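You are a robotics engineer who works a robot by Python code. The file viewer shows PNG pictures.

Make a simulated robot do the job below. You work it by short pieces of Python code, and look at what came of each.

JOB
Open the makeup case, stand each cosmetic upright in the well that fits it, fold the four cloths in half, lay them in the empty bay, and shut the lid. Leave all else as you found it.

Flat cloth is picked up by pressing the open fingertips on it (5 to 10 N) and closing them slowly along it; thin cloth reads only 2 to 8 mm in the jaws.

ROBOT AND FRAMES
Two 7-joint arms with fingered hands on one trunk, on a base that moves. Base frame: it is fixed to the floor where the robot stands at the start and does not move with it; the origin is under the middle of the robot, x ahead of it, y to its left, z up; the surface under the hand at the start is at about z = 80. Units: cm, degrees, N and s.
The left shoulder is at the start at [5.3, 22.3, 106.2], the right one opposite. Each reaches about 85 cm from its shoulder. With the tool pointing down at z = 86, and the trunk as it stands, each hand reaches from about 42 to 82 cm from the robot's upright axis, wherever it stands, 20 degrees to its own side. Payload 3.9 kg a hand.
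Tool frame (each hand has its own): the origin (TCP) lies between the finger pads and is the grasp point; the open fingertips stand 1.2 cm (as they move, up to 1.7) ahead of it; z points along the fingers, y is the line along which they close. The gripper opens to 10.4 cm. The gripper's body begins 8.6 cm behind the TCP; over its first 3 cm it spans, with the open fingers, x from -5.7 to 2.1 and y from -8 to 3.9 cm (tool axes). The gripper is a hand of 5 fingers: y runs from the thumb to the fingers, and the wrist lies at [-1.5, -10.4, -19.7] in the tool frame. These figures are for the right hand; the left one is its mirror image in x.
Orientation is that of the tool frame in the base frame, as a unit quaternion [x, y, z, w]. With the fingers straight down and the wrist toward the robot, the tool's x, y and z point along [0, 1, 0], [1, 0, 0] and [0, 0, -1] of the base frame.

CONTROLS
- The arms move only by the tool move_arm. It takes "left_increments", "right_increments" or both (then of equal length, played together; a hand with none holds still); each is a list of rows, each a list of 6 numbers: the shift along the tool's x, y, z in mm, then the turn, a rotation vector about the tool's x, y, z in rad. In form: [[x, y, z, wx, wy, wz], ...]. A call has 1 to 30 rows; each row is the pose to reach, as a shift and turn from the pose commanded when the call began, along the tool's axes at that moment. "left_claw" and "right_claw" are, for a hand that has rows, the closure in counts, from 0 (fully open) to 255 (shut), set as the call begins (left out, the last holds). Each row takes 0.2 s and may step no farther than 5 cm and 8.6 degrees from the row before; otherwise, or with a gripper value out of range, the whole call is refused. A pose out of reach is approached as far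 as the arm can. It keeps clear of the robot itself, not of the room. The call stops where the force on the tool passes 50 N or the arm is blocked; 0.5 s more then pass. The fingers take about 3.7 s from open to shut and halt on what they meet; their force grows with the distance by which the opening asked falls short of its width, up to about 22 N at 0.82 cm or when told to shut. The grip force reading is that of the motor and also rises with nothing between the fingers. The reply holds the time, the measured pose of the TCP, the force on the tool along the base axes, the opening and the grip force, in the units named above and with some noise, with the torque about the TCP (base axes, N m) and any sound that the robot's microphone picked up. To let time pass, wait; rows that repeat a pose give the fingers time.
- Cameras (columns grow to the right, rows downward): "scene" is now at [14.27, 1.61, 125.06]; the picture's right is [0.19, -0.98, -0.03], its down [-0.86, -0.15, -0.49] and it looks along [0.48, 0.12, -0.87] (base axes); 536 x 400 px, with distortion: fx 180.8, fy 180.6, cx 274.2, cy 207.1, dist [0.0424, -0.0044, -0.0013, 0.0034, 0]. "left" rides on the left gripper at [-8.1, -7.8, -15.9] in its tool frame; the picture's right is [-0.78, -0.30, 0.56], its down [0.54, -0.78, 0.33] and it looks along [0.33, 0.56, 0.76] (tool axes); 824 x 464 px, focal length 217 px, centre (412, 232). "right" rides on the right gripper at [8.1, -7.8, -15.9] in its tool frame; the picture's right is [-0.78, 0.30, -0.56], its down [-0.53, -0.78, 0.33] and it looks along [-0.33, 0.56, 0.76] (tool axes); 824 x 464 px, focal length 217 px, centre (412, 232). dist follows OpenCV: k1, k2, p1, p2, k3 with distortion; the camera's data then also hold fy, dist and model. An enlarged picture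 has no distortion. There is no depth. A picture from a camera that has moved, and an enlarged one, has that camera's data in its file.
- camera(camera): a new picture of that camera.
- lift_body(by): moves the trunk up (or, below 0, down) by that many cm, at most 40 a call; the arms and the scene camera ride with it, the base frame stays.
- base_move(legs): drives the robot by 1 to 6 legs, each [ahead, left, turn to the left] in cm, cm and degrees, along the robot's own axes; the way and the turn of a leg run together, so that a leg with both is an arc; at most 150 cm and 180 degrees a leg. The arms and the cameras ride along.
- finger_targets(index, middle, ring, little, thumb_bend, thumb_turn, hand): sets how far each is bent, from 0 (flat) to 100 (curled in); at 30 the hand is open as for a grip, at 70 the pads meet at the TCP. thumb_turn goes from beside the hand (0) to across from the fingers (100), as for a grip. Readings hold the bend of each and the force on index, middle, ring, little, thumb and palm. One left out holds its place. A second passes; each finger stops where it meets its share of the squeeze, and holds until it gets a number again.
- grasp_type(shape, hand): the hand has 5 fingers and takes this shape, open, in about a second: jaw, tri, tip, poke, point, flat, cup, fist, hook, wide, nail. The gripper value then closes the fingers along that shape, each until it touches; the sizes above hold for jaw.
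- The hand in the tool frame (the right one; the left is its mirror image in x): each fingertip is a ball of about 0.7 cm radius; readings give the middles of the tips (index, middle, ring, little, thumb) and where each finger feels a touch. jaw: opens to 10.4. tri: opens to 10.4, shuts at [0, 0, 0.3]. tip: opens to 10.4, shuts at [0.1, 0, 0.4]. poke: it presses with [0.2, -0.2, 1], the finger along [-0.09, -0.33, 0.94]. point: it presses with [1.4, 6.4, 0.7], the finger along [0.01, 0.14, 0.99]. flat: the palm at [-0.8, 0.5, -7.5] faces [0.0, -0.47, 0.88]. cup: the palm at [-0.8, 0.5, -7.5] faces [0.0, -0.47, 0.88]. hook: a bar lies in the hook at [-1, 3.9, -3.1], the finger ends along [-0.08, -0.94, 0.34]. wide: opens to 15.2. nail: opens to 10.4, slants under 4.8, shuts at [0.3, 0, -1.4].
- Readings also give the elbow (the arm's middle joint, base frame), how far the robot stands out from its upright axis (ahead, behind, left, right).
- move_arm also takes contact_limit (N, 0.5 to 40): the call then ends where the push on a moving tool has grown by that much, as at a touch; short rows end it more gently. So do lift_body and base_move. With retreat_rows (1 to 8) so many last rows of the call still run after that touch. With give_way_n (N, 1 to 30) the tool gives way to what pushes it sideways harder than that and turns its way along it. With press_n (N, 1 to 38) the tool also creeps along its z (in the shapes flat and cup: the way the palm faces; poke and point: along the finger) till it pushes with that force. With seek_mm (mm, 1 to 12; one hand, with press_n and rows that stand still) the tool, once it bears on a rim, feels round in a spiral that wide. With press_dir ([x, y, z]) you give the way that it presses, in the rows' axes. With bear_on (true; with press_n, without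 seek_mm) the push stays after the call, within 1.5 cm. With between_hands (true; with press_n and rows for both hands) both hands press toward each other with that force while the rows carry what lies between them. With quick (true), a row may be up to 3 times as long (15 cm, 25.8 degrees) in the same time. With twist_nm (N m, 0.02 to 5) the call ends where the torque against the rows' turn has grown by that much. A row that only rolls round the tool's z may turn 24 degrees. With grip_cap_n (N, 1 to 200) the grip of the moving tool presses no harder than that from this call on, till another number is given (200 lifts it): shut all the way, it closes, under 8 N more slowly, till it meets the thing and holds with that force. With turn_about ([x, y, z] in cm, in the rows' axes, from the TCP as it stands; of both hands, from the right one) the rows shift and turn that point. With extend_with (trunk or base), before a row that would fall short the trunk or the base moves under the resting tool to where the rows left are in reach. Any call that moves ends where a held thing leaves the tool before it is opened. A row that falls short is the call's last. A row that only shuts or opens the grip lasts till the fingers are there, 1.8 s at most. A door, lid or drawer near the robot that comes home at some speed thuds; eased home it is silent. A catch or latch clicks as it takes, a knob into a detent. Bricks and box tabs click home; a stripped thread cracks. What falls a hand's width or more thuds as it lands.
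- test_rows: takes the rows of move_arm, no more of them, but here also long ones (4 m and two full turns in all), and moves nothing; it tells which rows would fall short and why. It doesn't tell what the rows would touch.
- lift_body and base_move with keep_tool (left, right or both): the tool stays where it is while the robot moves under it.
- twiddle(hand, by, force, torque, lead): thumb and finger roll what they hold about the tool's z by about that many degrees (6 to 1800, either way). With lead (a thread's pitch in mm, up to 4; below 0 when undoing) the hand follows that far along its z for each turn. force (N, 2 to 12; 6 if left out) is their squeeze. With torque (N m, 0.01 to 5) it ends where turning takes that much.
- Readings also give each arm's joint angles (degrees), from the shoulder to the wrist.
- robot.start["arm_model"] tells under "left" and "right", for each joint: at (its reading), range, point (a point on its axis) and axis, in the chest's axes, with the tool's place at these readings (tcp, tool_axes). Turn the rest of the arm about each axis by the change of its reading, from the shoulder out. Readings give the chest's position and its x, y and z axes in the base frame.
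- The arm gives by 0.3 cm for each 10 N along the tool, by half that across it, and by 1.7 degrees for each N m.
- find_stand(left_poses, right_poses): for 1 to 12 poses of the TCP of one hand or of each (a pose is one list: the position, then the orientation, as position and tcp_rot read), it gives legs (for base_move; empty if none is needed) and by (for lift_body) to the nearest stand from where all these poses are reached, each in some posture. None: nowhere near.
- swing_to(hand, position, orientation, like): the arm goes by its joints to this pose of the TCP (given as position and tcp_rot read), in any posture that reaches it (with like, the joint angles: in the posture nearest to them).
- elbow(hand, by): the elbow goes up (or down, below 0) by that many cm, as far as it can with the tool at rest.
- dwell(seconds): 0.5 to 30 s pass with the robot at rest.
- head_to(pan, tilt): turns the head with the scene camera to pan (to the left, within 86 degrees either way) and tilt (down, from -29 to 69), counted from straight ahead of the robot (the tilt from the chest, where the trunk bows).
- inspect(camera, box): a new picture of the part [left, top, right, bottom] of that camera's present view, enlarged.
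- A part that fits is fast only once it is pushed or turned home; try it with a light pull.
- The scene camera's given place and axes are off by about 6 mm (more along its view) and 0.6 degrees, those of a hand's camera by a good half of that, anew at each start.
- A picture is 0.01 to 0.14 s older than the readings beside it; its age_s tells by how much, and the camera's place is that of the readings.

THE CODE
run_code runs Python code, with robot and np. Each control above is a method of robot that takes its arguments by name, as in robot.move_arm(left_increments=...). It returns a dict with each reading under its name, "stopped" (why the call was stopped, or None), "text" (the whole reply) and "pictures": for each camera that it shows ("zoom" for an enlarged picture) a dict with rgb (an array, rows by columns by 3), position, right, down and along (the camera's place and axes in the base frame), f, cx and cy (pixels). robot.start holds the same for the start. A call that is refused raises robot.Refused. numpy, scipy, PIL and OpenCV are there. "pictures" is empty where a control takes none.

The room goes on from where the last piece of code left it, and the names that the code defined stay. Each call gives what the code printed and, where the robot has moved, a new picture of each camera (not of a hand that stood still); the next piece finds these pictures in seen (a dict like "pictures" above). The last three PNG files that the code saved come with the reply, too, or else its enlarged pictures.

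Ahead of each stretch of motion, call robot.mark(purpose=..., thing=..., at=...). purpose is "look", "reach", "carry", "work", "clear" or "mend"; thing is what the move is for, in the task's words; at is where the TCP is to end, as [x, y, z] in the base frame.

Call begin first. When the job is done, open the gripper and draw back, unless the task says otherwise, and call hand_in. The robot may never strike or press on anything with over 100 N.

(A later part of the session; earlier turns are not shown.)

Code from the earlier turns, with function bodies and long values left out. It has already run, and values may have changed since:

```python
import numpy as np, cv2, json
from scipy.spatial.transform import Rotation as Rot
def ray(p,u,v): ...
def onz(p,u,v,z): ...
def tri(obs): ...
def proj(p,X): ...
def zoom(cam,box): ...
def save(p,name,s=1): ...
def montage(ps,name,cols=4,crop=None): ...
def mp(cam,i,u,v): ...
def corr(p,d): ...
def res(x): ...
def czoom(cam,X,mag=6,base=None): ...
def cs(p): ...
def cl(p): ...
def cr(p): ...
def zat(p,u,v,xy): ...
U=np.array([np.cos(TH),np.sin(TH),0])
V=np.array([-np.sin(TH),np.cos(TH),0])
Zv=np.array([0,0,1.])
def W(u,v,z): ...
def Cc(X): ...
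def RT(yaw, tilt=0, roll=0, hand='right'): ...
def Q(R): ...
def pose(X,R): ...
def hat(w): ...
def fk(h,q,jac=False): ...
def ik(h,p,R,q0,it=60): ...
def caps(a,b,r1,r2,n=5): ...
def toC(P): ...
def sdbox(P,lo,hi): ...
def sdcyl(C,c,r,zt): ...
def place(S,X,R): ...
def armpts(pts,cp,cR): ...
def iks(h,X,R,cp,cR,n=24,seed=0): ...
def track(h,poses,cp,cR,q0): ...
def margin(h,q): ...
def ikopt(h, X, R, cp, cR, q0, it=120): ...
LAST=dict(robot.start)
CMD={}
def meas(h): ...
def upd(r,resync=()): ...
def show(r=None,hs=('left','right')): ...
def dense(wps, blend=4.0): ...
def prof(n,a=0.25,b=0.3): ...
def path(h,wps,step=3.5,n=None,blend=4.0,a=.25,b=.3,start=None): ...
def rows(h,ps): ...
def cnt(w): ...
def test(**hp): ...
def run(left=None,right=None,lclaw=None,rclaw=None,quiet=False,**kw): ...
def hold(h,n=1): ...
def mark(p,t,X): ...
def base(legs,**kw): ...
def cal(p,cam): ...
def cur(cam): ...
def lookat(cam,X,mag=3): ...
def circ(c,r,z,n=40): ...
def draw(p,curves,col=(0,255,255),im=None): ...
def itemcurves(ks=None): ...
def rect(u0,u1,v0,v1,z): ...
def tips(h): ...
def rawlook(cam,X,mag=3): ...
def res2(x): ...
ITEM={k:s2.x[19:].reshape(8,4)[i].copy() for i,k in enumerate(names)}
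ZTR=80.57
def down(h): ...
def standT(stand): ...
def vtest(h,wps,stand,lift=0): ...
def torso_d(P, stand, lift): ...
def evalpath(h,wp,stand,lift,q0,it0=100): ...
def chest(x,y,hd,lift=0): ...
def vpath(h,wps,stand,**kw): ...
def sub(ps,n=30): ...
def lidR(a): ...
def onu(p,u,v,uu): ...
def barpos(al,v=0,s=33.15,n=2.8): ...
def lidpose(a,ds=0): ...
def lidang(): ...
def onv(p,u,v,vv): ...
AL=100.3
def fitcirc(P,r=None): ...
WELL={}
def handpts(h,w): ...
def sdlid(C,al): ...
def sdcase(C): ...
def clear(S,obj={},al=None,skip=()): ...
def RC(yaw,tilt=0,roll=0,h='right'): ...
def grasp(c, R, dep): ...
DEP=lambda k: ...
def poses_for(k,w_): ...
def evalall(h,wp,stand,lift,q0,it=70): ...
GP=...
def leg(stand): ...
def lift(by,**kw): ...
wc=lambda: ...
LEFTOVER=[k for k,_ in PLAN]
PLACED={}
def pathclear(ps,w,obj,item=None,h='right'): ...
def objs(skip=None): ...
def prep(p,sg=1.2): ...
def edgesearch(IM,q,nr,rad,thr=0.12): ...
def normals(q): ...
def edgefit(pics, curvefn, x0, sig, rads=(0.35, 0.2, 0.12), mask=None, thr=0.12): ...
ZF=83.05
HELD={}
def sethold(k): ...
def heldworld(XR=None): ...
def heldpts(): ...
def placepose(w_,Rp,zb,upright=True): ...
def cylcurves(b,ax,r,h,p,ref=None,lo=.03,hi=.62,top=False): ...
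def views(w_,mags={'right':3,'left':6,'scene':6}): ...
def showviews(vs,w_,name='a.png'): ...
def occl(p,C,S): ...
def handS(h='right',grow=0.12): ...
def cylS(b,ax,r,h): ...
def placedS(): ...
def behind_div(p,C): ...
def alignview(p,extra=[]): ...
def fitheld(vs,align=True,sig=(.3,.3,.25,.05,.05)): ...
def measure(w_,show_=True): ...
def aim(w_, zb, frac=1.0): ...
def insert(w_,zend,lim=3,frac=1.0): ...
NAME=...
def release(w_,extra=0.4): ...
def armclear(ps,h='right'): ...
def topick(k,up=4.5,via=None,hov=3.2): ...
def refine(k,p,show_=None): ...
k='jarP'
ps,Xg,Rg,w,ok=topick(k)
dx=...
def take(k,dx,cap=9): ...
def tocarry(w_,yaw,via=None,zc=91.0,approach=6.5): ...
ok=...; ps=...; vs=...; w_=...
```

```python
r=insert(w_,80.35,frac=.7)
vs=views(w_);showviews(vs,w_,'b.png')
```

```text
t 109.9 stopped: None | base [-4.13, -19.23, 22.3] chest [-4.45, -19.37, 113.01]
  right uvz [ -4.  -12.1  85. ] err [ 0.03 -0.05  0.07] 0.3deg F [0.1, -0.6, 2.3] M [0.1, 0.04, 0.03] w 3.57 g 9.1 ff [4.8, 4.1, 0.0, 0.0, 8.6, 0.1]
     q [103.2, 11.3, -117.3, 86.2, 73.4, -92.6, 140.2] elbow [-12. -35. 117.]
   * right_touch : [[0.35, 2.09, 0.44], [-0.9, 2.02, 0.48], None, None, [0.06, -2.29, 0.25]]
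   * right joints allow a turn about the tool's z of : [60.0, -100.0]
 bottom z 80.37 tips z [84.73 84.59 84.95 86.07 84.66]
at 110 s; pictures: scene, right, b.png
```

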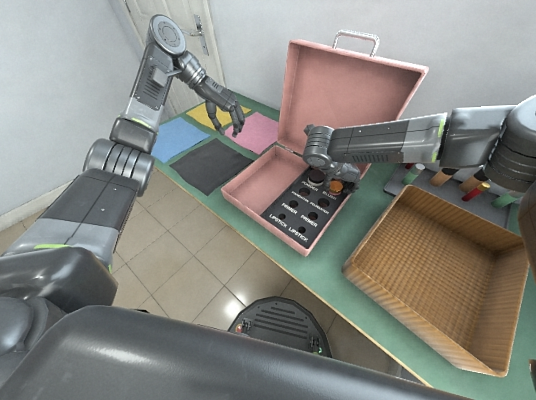

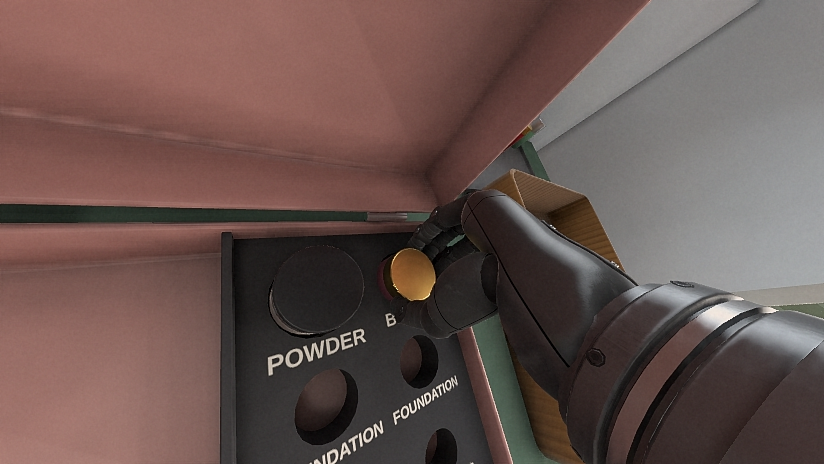

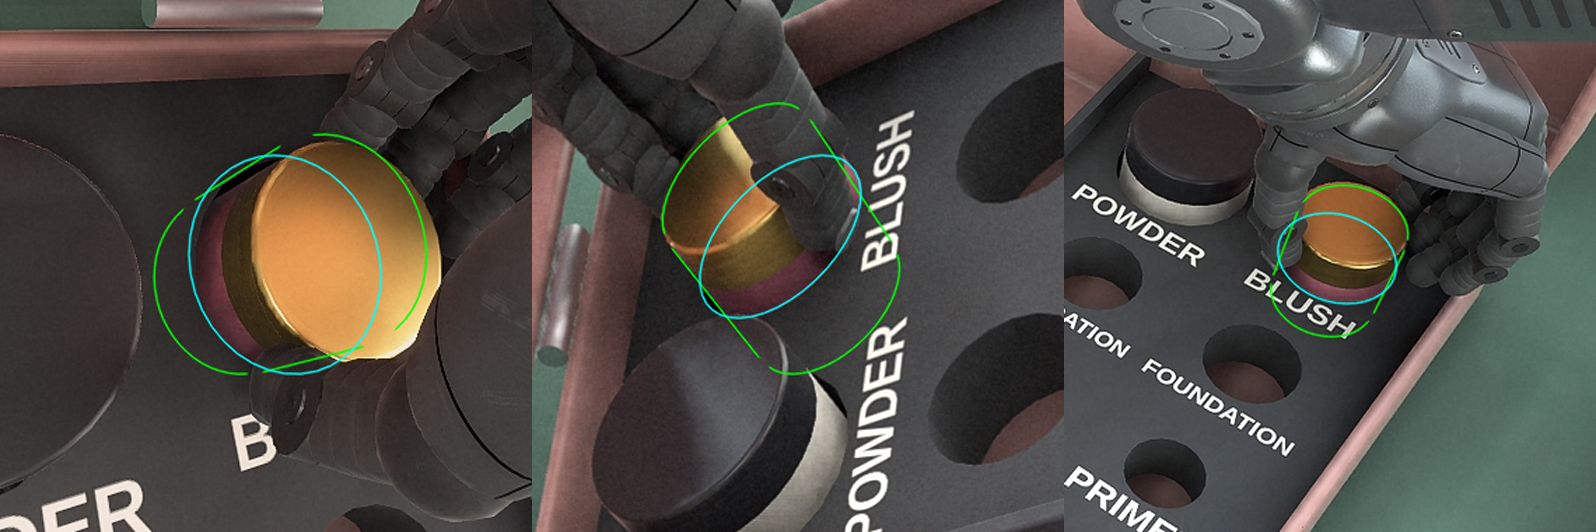

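```python
def topick(k,up=4.5,via=None,hov=4.0):
    it=ITEM[k];y0,t,_=GP[k];Rg=RC(y0,t);Xg=grasp(it,Rg,DEP(k));X,R=CMD['right']
    y1=np.degrees(np.arctan2(R[1,1],R[0,1]))+5
    via=via or [(W(-6,-31,96.5),RC((y0+y1)/2,t))]
    top=np.r_[Xg[:2],max(93.5,Xg[2]+8)]-1.0*U
    ps=path('right',[(X+[0,0,up+3],R)]+via+[(top,Rg),(Xg+[0,0,hov],Rg)],step=3.9,blend=4,a=.2,b=.25)
    w=2*it[3]+1.3;wnow=max(w,LAST['right_width'])
    print(len(ps),'hand',pathclear(ps[3:],wnow,objs(k)),'at grasp',clear(place(handpts('right',w),Xg,Rg),objs(k)),'arm',armclear(ps));t_=test(right=ps+[(Xg,Rg)]);print(t_)
    return ps,Xg,Rg,w,t_.startswith('every')
def take(k,dx,cap=9):
    ITEM[k][:2]+=dx;X,R=meas('right');Xc,Rc=CMD['right'];Xg=grasp(ITEM[k],R,DEP(k))+(Xc-X)
    w=2*ITEM[k][3]+1.3
    run(right=path('right',[(Xg,Rc)],n=6,a=.3,b=.4),quiet=True,rclaw=cnt(w) if LAST['right_width']>w+.3 else None)
    r=run(right=hold('right',1),rclaw=255,grip_cap_n=cap);sethold(k);print(LAST['right_fingertips'])
    ff=LAST['right_finger forces'];return ff[4]>2 and ff[0]+ff[1]>2
release('blush')
k='lipB';ps,Xg,Rg,w,ok=topick(k)
if ok:
    mark('reach',NAME[k],Xg);r=run(right=ps)
    dx=refine(k,lookat('right',ITEM[k][:3]-[0,0,2],2.6))
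    save(lookat('scene',W(-10,-8,83),5),'b.png')
```

```text
open 4.86 [0.0, 0.1, 1.2, 0.0, 0.0, 0.1] [-0.2, 0.9, 1.3]
20 hand ((2.2, 'lid'), 0, 17) at grasp (1.7, 'fndB') arm (10.1, 'rwall')
every row is in reach
t 116.4 stopped: None | base [-4.13, -19.23, 22.3] chest [-4.4, -19.56, 113.0]
  right uvz [ 20.72 -46.99  90.91] err [0.12 0.04 0.15] 0.3deg F [0.2, -0.3, 0.8] M [0.07, 0.07, 0.0] w 4.9 g 0.1 ff [0.1, 0.0, 0.0, 0.0, 0.0, 0.0]
     q [109.7, 50.5, -122.5, 67.5, 67.8, -76.3, 112.9] elbow [-13. -58. 118.]
   * right joints allow a turn about the tool's z of : [40.0, -80.0]
refine lipB [0.1  0.01] res 0.018 76
at 116 s; pictures: scene, right, a.png, b.png
```

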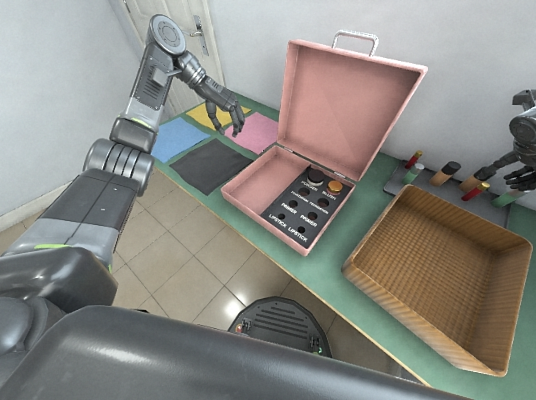

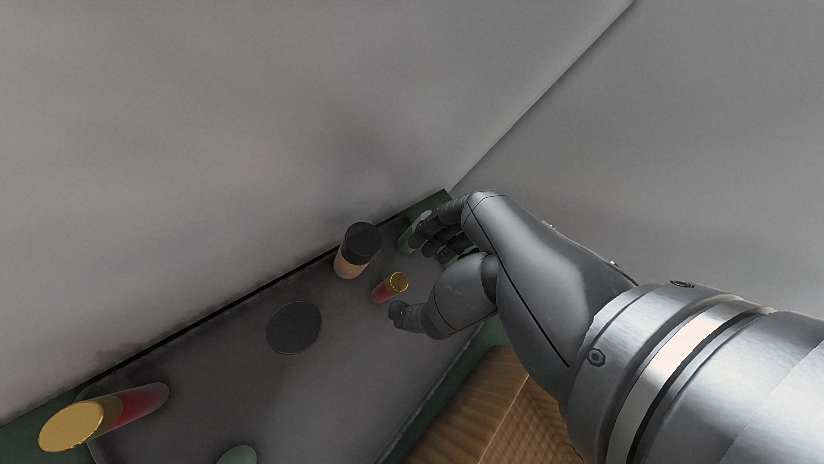

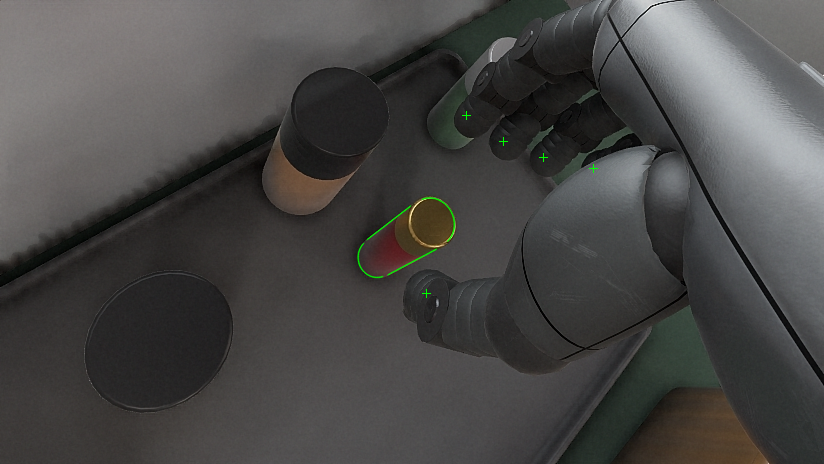

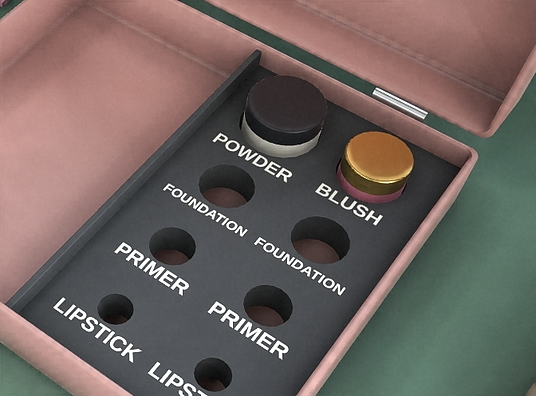

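```python
g_ok=take('lipB',dx,cap=8)
a=lookat('right',ITEM['lipB'][:3]-[0,0,2],3);b_,ax_=heldworld()
save(draw(a,cylcurves(b_,ax_,HELD['r'],HELD['h'],a,hi=.95,top=True),(0,255,0)),'a.png')
w_='lipL';ps,Xp,ok=tocarry(w_,-5,via=[(-8,-30,.55)],zc=91.0,approach=5)
```

```text
t 119.6 stopped: None | base [-4.13, -19.23, 22.3] chest [-4.39, -19.56, 113.0]
  right uvz [ 20.64 -47.05  86.76] err [0.05 0.03 0.15] 0.3deg F [0.1, 0.0, 0.4] M [0.01, 0.03, -0.01] w 1.41 g 8.0 ff [4.2, 2.2, 0.0, 0.0, 6.6, 0.1]
     q [104.6, 50.0, -122.1, 66.5, 66.1, -72.9, 115.7] elbow [-12. -57. 116.]
   * left_mean force : [-0.12, 0.03, 0.19]
   * right_mean force : [0.2, -0.14, 0.63]
   * right_touch : [[0.5, 1.05, 0.32], [-0.72, 0.7, 0.4], None, None, [0.03, -0.88, 0.26]]
   * right joints allow a turn about the tool's z of : [40.0, -70.0]
[[0.57, 1.35, 0.41], [-1.15, 1.14, 0.35], [-2.8, 0.72, 0.04], [-4.3, 0.88, -1.13], [-0.03, -1.54, 0.18]]
27 hand ((1.7, 'fndB'), 0, 27) item (2.4, 'fndB') arm (8.4, 'rwall')
every row is in reach
at 120 s; pictures: scene, right, a.png
```

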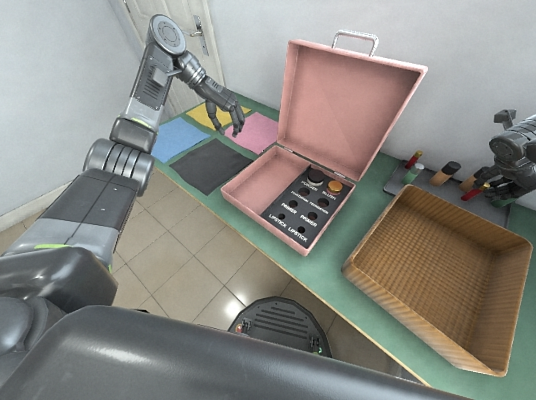

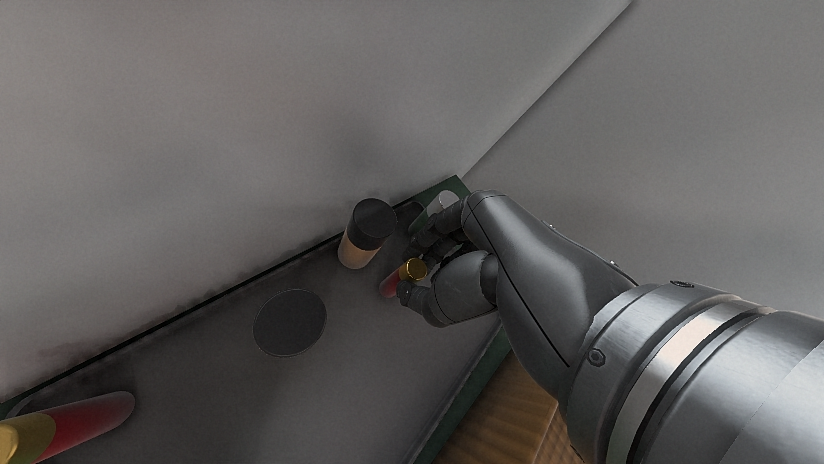

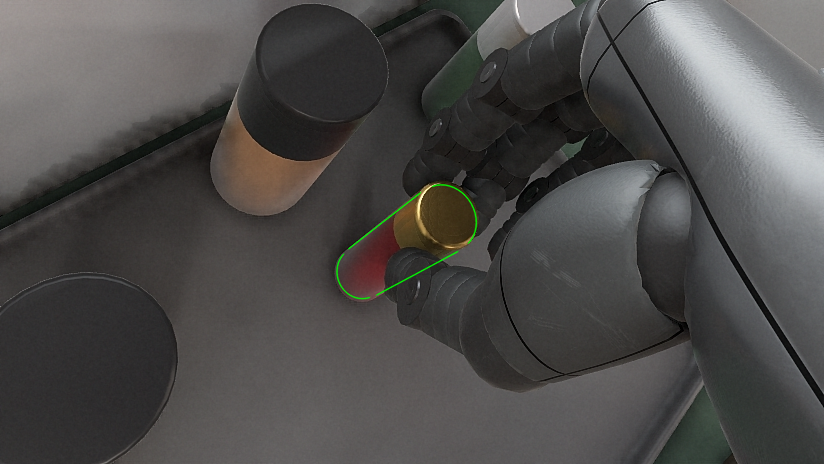

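```python
mark('carry',NAME['lipB'],Xp-[0,0,3.3]);r=run(right=ps);vs=measure(w_)
```

```text
t 126.1 stopped: None | base [-4.13, -19.23, 22.3] chest [-4.48, -19.33, 112.92]
  right uvz [-23.92  -4.65  90.16] err [-0.07 -0.05  0.02] 0.4deg F [0.2, 0.3, 0.6] M [-0.06, 0.08, -0.03] w 1.33 g 8.3 ff [4.5, 2.2, 0.0, 0.0, 6.7, 0.0]
     q [111.6, -0.8, -109.5, 112.4, 70.5, -91.2, 149.8] elbow [-16. -29. 122.]
   * right_touch : [[0.51, 0.97, 0.41], [-0.66, 0.68, 0.3], None, None, [0.0, -0.87, 0.26]]
   * right joints allow a turn about the tool's z of : [40.0, -260.0]
right [ 0.13 -0.01] left [ 0.01 -0.04] scene [ 0.07 -0.13] 
 shift uvz [-0.22  0.16 -0.19] lean deg uv [ 2.1 -0.9] res 0.018 [59, 50, 35]
 bottom - well [-0.31  0.07  0.73]
at 126 s; pictures: scene, right, a.png
```

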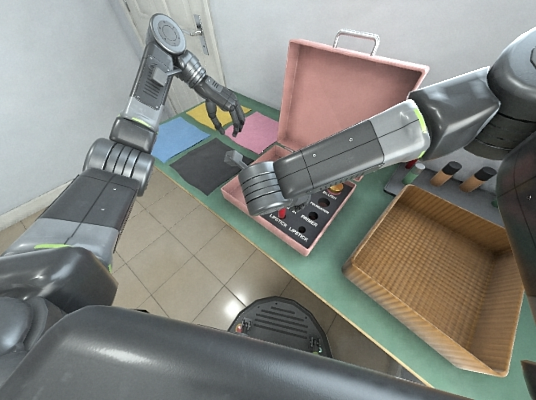

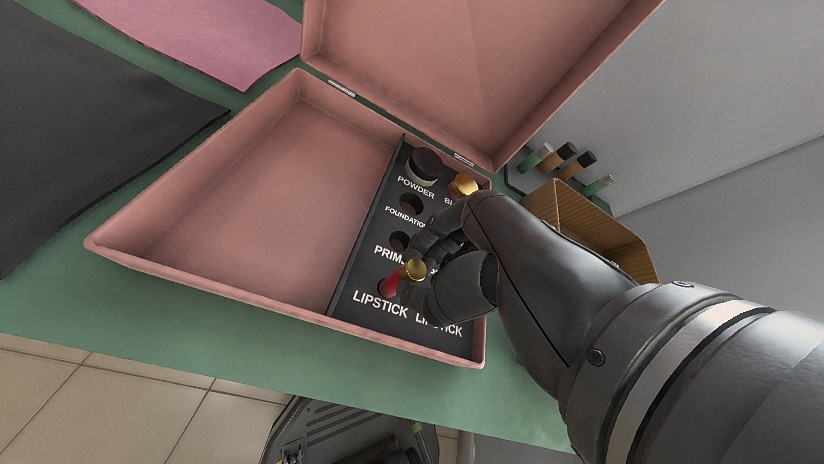

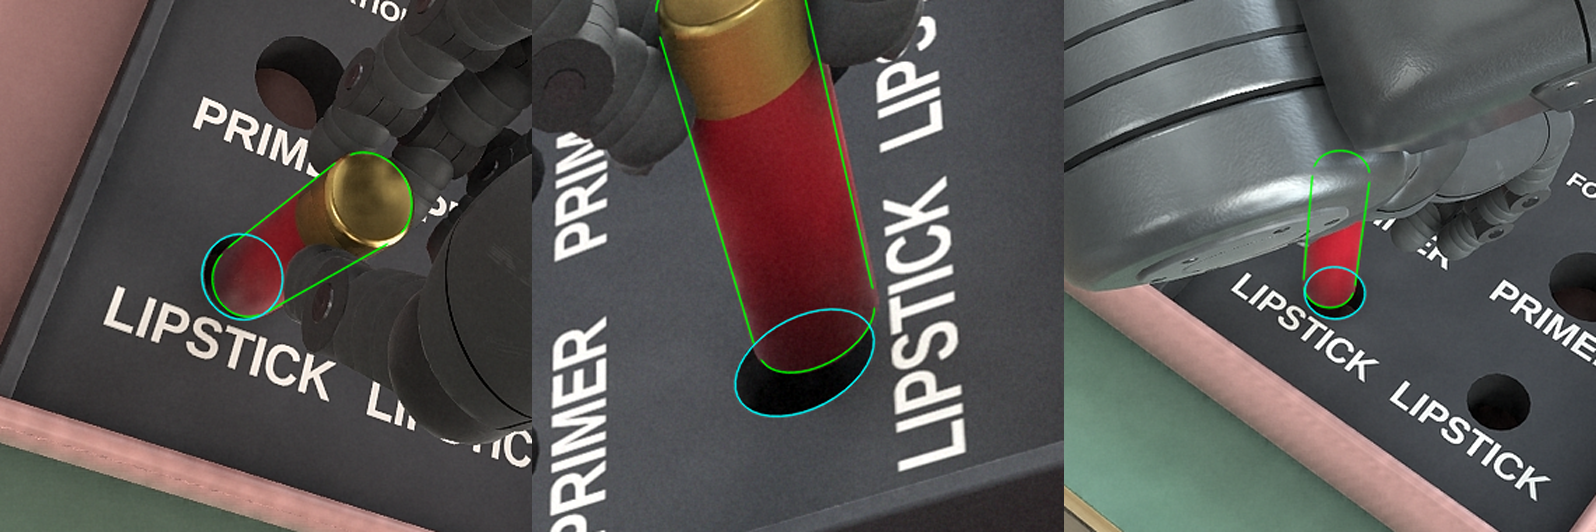

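```python
r=insert(w_,80.35,frac=.9)
vs=views(w_);showviews(vs,w_,'b.png')
```

```text
t 128.9 stopped: stopped in row 10 (right hand): the force on the tool changed by as much as was asked; the commanded pose now lies on the row's line, as far along as the tool got | base [-4.13, -19.23, 22.3] chest [-4.51, -19.34, 113.0]
  right uvz [-23.74  -4.68  86.93] err [0. 0. 0.] 0.0deg F [0.1, -0.2, 2.2] M [0.0, 0.14, 0.02] w 1.37 g 7.6 ff [5.5, 2.8, 0.0, 0.0, 7.6, 0.1]
     q [103.1, -1.3, -109.5, 110.9, 62.7, -96.6, 149.5] elbow [-16. -29. 117.]
   * right_touch : [[0.36, 0.95, 0.33], [-0.69, 0.67, 0.39], None, None, [0.06, -1.01, 0.3]]
   * right joints allow a turn about the tool's z of : [40.0, -260.0]
   * stopped in row 10 (right hand) : the force on the tool changed by as much as was asked; the commanded pose now lies on the row's line, as far along as the tool got
 bottom z 80.55 tips z [86.65 86.46 86.53 87.45 86.7 ]
at 129 s; pictures: scene, right, b.png
```

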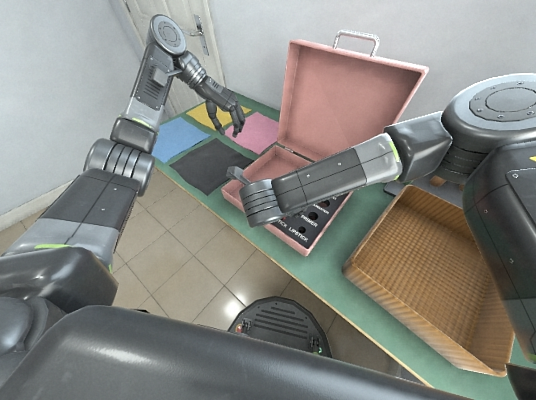

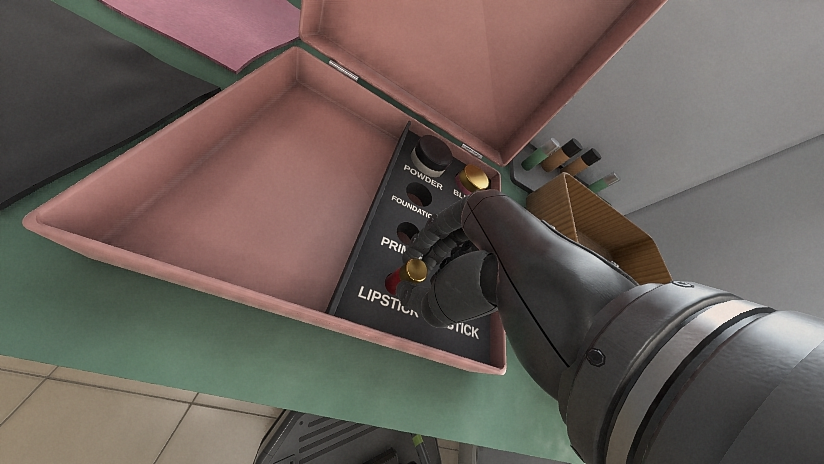

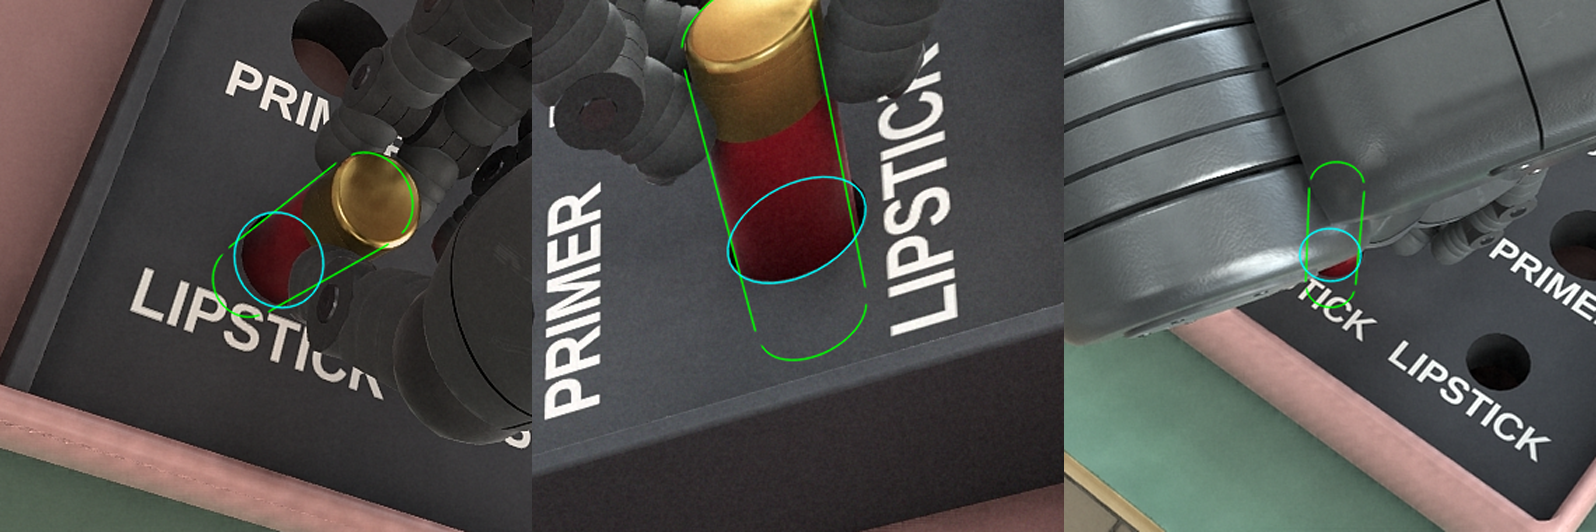

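```python
_hp=handpts
def handpts(h,w):
    S=_hp(h,w);S[-4,3]=5.2;return S
it=ITEM['lipA'];o=[]
ob={k_:ITEM[k_] for k_ in LEFTOVER if k_ not in('lipA','lipB')}
for yaw in range(-75,-29,5):
    for tilt in (8,12,16,20,25):
        for roll in (0,5,10):
            R=RC(yaw,tilt,roll);S=place(handpts('right',3.0),grasp(it,R,1.4),R)
            C=toC(S[:,:3]);o.append((round(min(clear(S,ob,skip=('lid',))[0],0.6*(sdlid(C,AL)-S[:,3]).min()),2),yaw,tilt,roll,clear(S,ob,skip=('lid',)),round((sdlid(C,AL)-S[:,3]).min(),1)))
o.sort(reverse=True)
for a_ in o[:6]:print(a_)
for a_ in [b_ for b_ in o if b_[3]==0][:4]:print(a_)
```

```text
(np.float64(0.84), -60, 25, 0, (0.9, 'fndA'), np.float64(1.4))
(0.7, -45, 25, 10, (0.7, 'fndA'), np.float64(2.0))
(0.6, -40, 25, 10, (0.6, 'fndA'), np.float64(3.4))
(0.6, -50, 25, 5, (0.6, 'fndA'), np.float64(2.1))
(0.6, -50, 20, 5, (0.6, 'wall'), np.float64(1.3))
(0.6, -55, 25, 0, (0.6, 'fndA'), np.float64(2.5))
(np.float64(0.84), -60, 25, 0, (0.9, 'fndA'), np.float64(1.4))
(0.6, -55, 25, 0, (0.6, 'fndA'), np.float64(2.5))
(0.6, -55, 20, 0, (0.6, 'wall'), np.float64(1.9))
(np.float64(0.6), -60, 20, 0, (0.9, 'wall'), np.float64(1.0))
at 129 s; pictures: none, as the robot has not moved
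```

```python
PLAN=[('jarW','powder'),('jarP','blush'),('lipB','lipL'),('grnA','priL'),('fndA','fndL'),('lipA','lipR'),('grnB','priR'),('fndB','fndR')]
GP['grnA']=(-42,14,-10)
release('lipL',1.2)
k='grnA';ps,Xg,Rg,w,ok=topick(k,up=3.5,via=[(W(-10,-29,95.5),RC(-25,12))])
```

```text
open 3.15 [0.0, 0.1, 0.1, 0.0, 0.0, 0.1] [0.2, 0.0, 1.1]
21 hand ((1.2, 'lid'), 13, 18) at grasp (2.2, 'lid') arm (5.7, 'lid')
every row is in reach
at 130 s; pictures: scene, right
```

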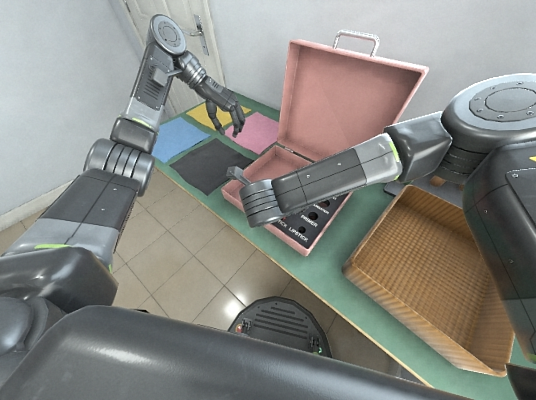

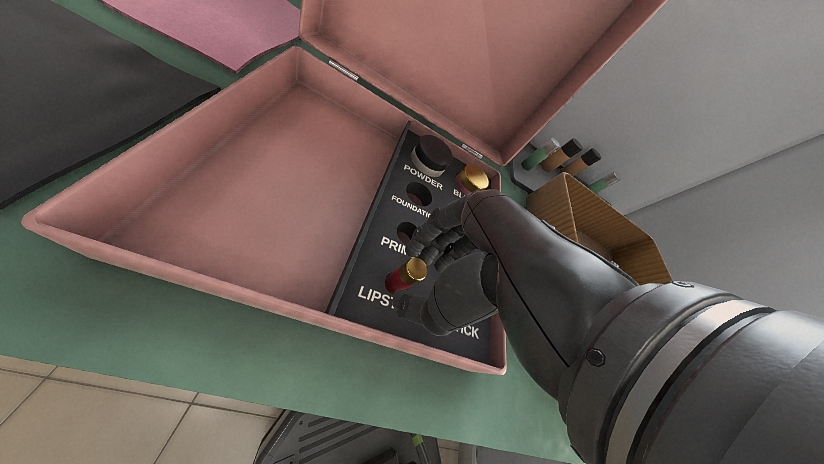

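```python
GP['grnA']=(-30,19,-10)
ps,Xg,Rg,w,ok=topick(k,up=3.5,via=[(W(-9,-31.5,95.5),RC(-18,17))])
if ok and pathclear(ps[3:],w,objs(k))[0][0]>1.8:
    mark('reach',NAME[k],Xg);r=run(right=ps,rclaw=cnt(w))
    dx=refine(k,lookat('right',ITEM[k][:3]-[0,0,2],2.6))
    save(lookat('scene',W(-14,-8,83),5),'b.png')
```

```text
21 hand ((3.6, 'lid'), 14, 18) at grasp (2.1, 'fndA') arm (6.8, 'rwall')
every row is in reach
t 135.6 stopped: None | base [-4.13, -19.23, 22.3] chest [-4.42, -19.53, 113.1]
  right uvz [ 16.86 -29.84  91.54] err [-0.07  0.08  0.21] 0.1deg F [-0.2, -0.3, 0.8] M [0.02, 0.04, 0.01] w 4.14 g 0.0 ff [0.0, 0.0, 0.0, 0.0, 0.0, 0.1]
     q [105.3, 48.8, -112.1, 85.0, 56.5, -65.7, 111.8] elbow [-12. -56. 116.]
   * right joints allow a turn about the tool's z of : [80.0, -60.0]
refine grnA [ 0.01 -0.07] res 0.003 50
at 136 s; pictures: scene, right, a.png, b.png
```

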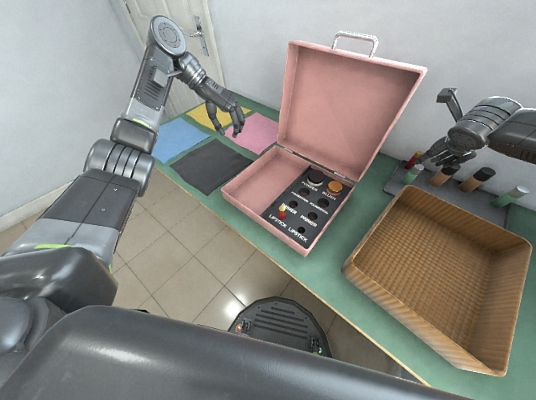

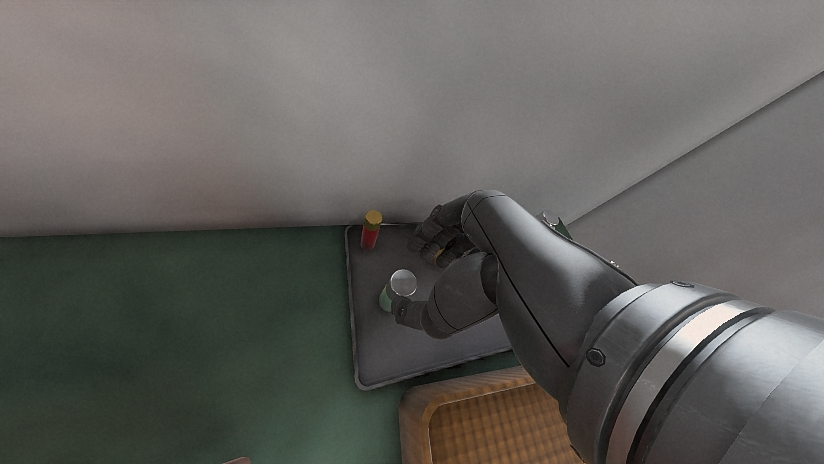

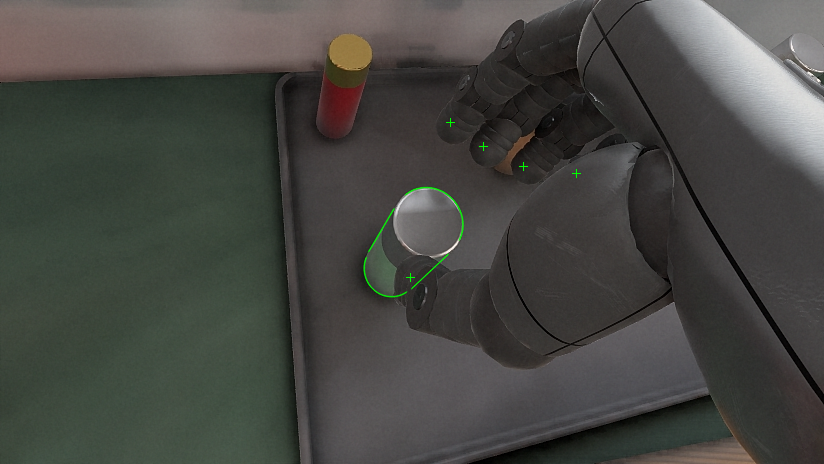

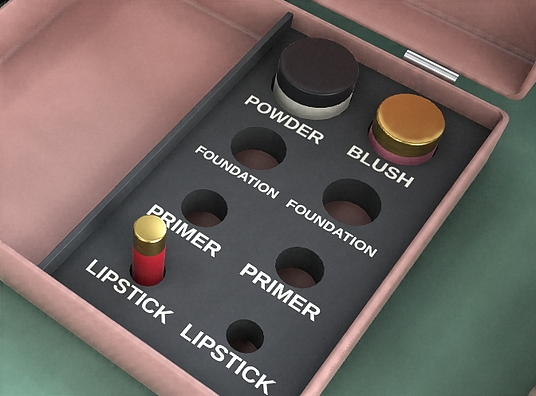

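```python
def docarry(k,w_,yaw,minclear=1.0,**kw):
    ps,Xp,ok=tocarry(w_,yaw,**kw);ob=objs(k)
    ic=min(clear(place(heldpts(),X_,R_),ob,skip=('table','case')) for X_,R_ in ps[2:])[0]
    if ok and pathclear(ps[2:],2*HELD['r'],ob)[0][0]>minclear and ic>minclear:
        mark('carry',NAME[k],Xp-[0,0,3.3]);r=run(right=ps);return measure(w_)
    print('NOT RUN')
if take('grnA',dx,cap=9):
    w_='priL';vs=docarry('grnA',w_,-12,via=[(-9,-31.5,.5)],zc=91,approach=6)
```

```text
t 138.8 stopped: None | base [-4.13, -19.23, 22.3] chest [-4.41, -19.53, 113.05]
  right uvz [ 16.96 -30.03  87.35] err [-0.06  0.04  0.22] 0.2deg F [-0.4, 0.0, 1.5] M [-0.02, 0.05, 0.0] w 2.01 g 7.4 ff [3.6, 2.4, 0.0, 0.0, 6.4, 0.0]
     q [101.8, 47.9, -114.6, 83.7, 53.6, -61.6, 115.5] elbow [-12. -56. 115.]
   * left_mean force : [0.01, -0.02, 0.41]
   * right_mean force : [-0.15, 0.03, 1.29]
   * right_touch : [[0.51, 1.26, 0.34], [-0.9, 1.1, 0.49], None, None, [0.13, -1.4, 0.27]]
   * right joints allow a turn about the tool's z of : [80.0, -60.0]
[[0.69, 1.75, 0.4], [-1.11, 1.64, 0.38], [-2.81, 0.99, 0.02], [-4.21, 1.22, -1.17], [-0.07, -1.92, 0.29]]
24 hand ((2.5, 'fndA'), 0, 24) item (2.4, 'basket') arm (6.6, 'rwall')
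every row is in reach
t 144.7 stopped: None | base [-4.13, -19.23, 22.3] chest [-4.47, -19.36, 112.98]
  right uvz [-17.58  -4.59  90.72] err [-0.04  0.03 -0.01] 0.2deg F [-0.2, 0.2, 0.6] M [-0.06, 0.05, -0.03] w 1.94 g 9.1 ff [4.9, 3.1, 0.0, 0.0, 8.1, 0.0]
     q [106.4, 8.3, -108.1, 112.2, 59.4, -92.1, 152.8] elbow [-13. -34. 119.]
   * right_touch : [[0.34, 1.25, 0.41], [-0.91, 1.12, 0.47], None, None, [-0.01, -1.38, 0.25]]
   * right joints allow a turn about the tool's z of : [40.0, -360.0]
right [ 0.12 -0.03] left [ 0.   -0.03] scene [ 0.06 -0.12] 
 shift uvz [-0.16  0.16 -0.25] lean deg uv [ 1.2 -0.9] res 0.017 [56, 57, 0]
 bottom - well [-0.2   0.16  0.64]
at 145 s; pictures: scene, right, a.png
```

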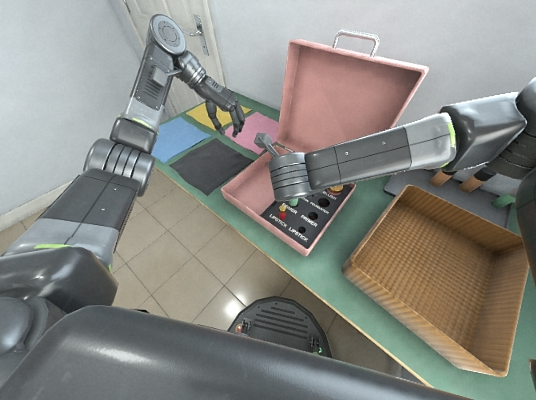

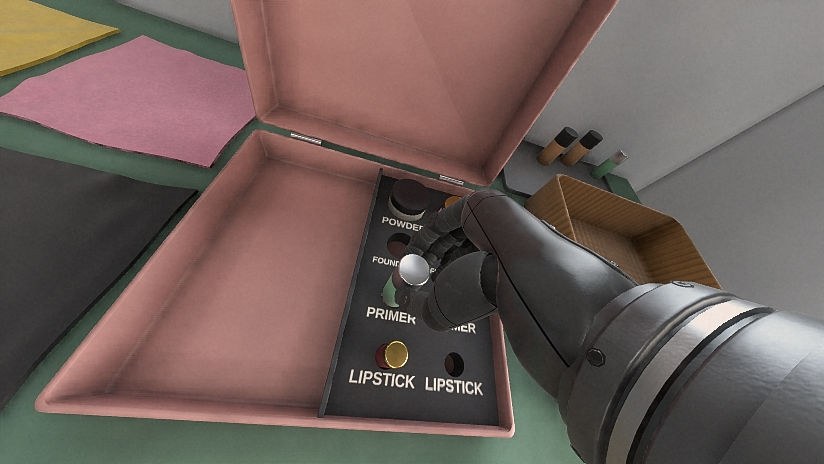

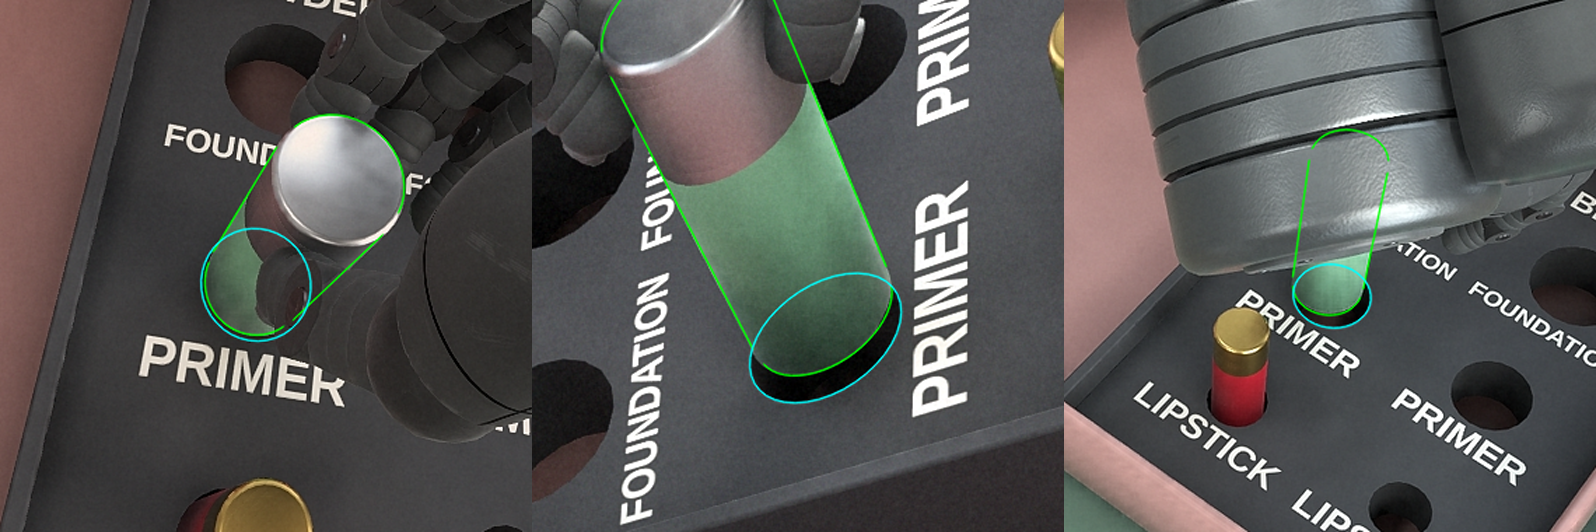

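```python
def seated(): return heldworld()[0][2]<80.85
def nextpick(k,minclear=1.2,**kw):
    global dx
    ps,Xg,Rg,w,ok=topick(k,**kw)
    if ok and pathclear(ps[3:],max(w,LAST['right_width']),objs(k))[0][0]>minclear:
        mark('reach',NAME[k],Xg);r=run(right=ps,rclaw=cnt(w) if w>LAST['right_width']+.3 else None)
        dx=refine(k,lookat('right',ITEM[k][:3]-[0,0,2],2.6))
        save(lookat('scene',W(-14,-8,84),5),'b.png');return True
    print('NOT RUN')
r=insert(w_,80.35,frac=.9)
if seated():
    release('priL',0.9)
    GP['fndA']=(-60,14,-25)
    nextpick('fndA',up=4,via=[(W(-8,-32,96),RC(-30,16))])
```

```text
t 147.5 stopped: stopped in row 10 (right hand): the force on the tool changed by as much as was asked; the commanded pose now lies on the row's line, as far along as the tool got | base [-4.13, -19.23, 22.3] chest [-4.5, -19.37, 113.09]
  right uvz [-17.44  -4.65  87.55] err [0. 0. 0.] 0.0deg F [-0.1, 0.2, 2.4] M [-0.08, 0.08, -0.04] w 1.98 g 8.2 ff [6.4, 3.8, 0.1, 0.0, 9.1, 0.1]
     q [100.5, 7.8, -109.1, 110.9, 53.5, -93.8, 152.9] elbow [-13. -33. 116.]
   * right_touch : [[0.41, 1.33, 0.29], [-0.78, 1.16, 0.45], None, None, [0.04, -1.52, 0.27]]
   * right joints allow a turn about the tool's z of : [40.0, -360.0]
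   * stopped in row 10 (right hand) : the force on the tool changed by as much as was asked; the commanded pose now lies on the row's line, as far along as the tool got
 bottom z 80.52 tips z [87.42 86.8  86.67 87.36 87.21]
open 3.57 [0.0, 0.0, 0.1, 0.1, 0.1, 0.1] [0.2, 0.2, 1.4]
22 hand ((2.6, 'wall'), 18, 19) at grasp (1.8, 'fndB') arm (8.9, 'rwall')
every row is in reach
t 154.4 stopped: None | base [-4.13, -19.23, 22.3] chest [-4.35, -19.5, 112.9]
  right uvz [ 22.75 -37.88  92.08] err [-0.02  0.08  0.17] 0.1deg F [-0.3, 0.3, 0.6] M [-0.01, 0.0, -0.02] w 4.75 g 0.1 ff [0.0, 0.0, 0.0, 0.0, 0.0, 0.0]
     q [102.0, 40.3, -108.9, 59.1, 62.4, -80.6, 115.8] elbow [-11. -52. 115.]
   * right joints allow a turn about the tool's z of : [30.0, -80.0]
refine fndA [ 0.08 -0.02] res 0.002 59
at 154 s; pictures: scene, right, a.png, b.png
```

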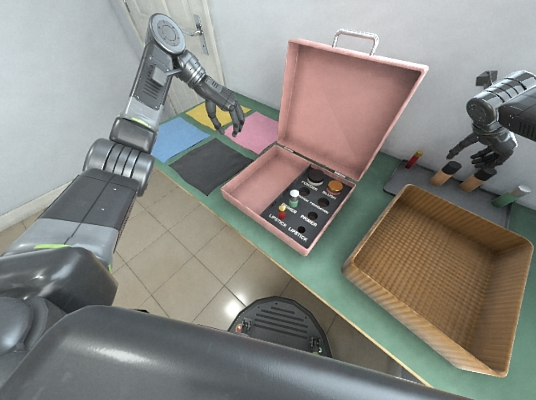

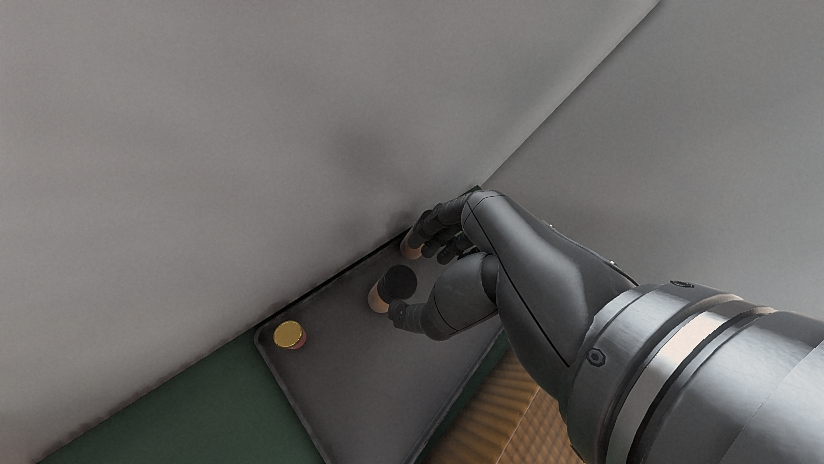

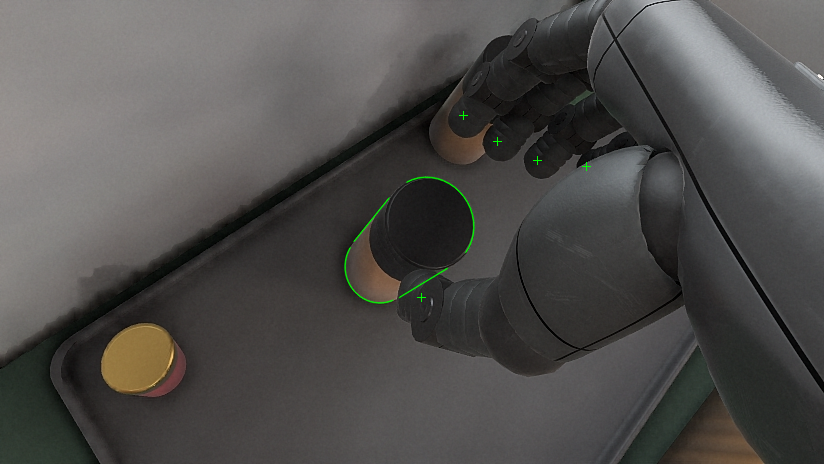

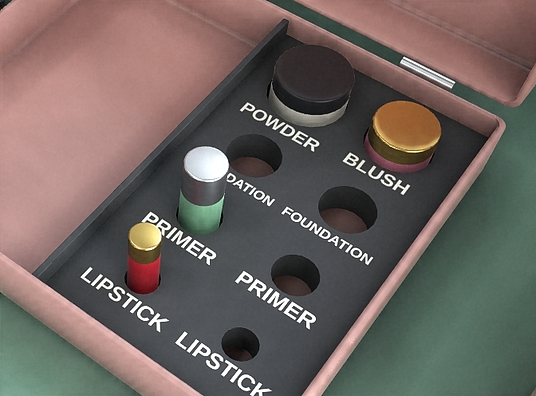

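```python
if take('fndA',dx,cap=10):
    w_='fndL';vs=docarry('fndA',w_,-32,via=[(-8,-31.5,.6)],zc=91,approach=6.5)
```

```text
t 157.5 stopped: None | base [-4.13, -19.23, 22.3] chest [-4.3, -19.49, 112.77]
  right uvz [ 22.87 -37.96  87.93] err [0.   0.09 0.2 ] 0.1deg F [0.0, -0.2, 1.0] M [0.03, 0.05, 0.01] w 2.93 g 9.7 ff [5.6, 3.4, 0.1, 0.1, 8.7, 0.1]
     q [98.9, 39.5, -111.6, 57.8, 62.7, -76.4, 118.4] elbow [-11. -51. 114.]
   * left_mean force : [-0.18, 0.01, 0.33]
   * right_mean force : [-0.19, -0.04, 1.07]
   * right_touch : [[0.37, 1.67, 0.34], [-0.87, 1.71, 0.56], None, None, [0.01, -1.76, 0.27]]
   * right joints allow a turn about the tool's z of : [30.0, -80.0]
[[0.65, 2.13, 0.43], [-1.16, 2.14, 0.41], [-2.76, 1.67, 0.08], [-4.3, 1.76, -1.24], [-0.01, -2.33, 0.34]]
26 hand ((2.3, 'fndB'), 0, 26) item (2.3, 'jarW') arm (9.8, 'lid')
every row is in reach
t 163.5 stopped: None | base [-4.13, -19.23, 22.3] chest [-4.41, -19.32, 112.81]
  right uvz [-11.02  -4.5   91.35] err [-0.08  0.05  0.04] 0.5deg F [-0.5, 0.4, 0.0] M [-0.05, 0.0, -0.03] w 2.89 g 9.6 ff [5.7, 4.0, 0.1, 0.1, 9.2, 0.0]
     q [108.2, 4.4, -109.7, 93.8, 71.7, -96.1, 152.8] elbow [-14. -32. 120.]
   * right_touch : [[0.37, 1.7, 0.38], [-0.78, 1.64, 0.46], None, None, [-0.01, -1.66, 0.36]]
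   * right joints allow a turn about the tool's z of : [30.0, -330.0]
right [ 0.16 -0.03] left [ 0.02 -0.03] scene [ 0.04 -0.08] 
 shift uvz [ 0.07  0.23 -0.17] lean deg uv [-0.6 -1.9] res 0.019 [55, 61, 50]
 bottom - well [0.04 0.26 0.77]
at 164 s; pictures: scene, right, a.png
```

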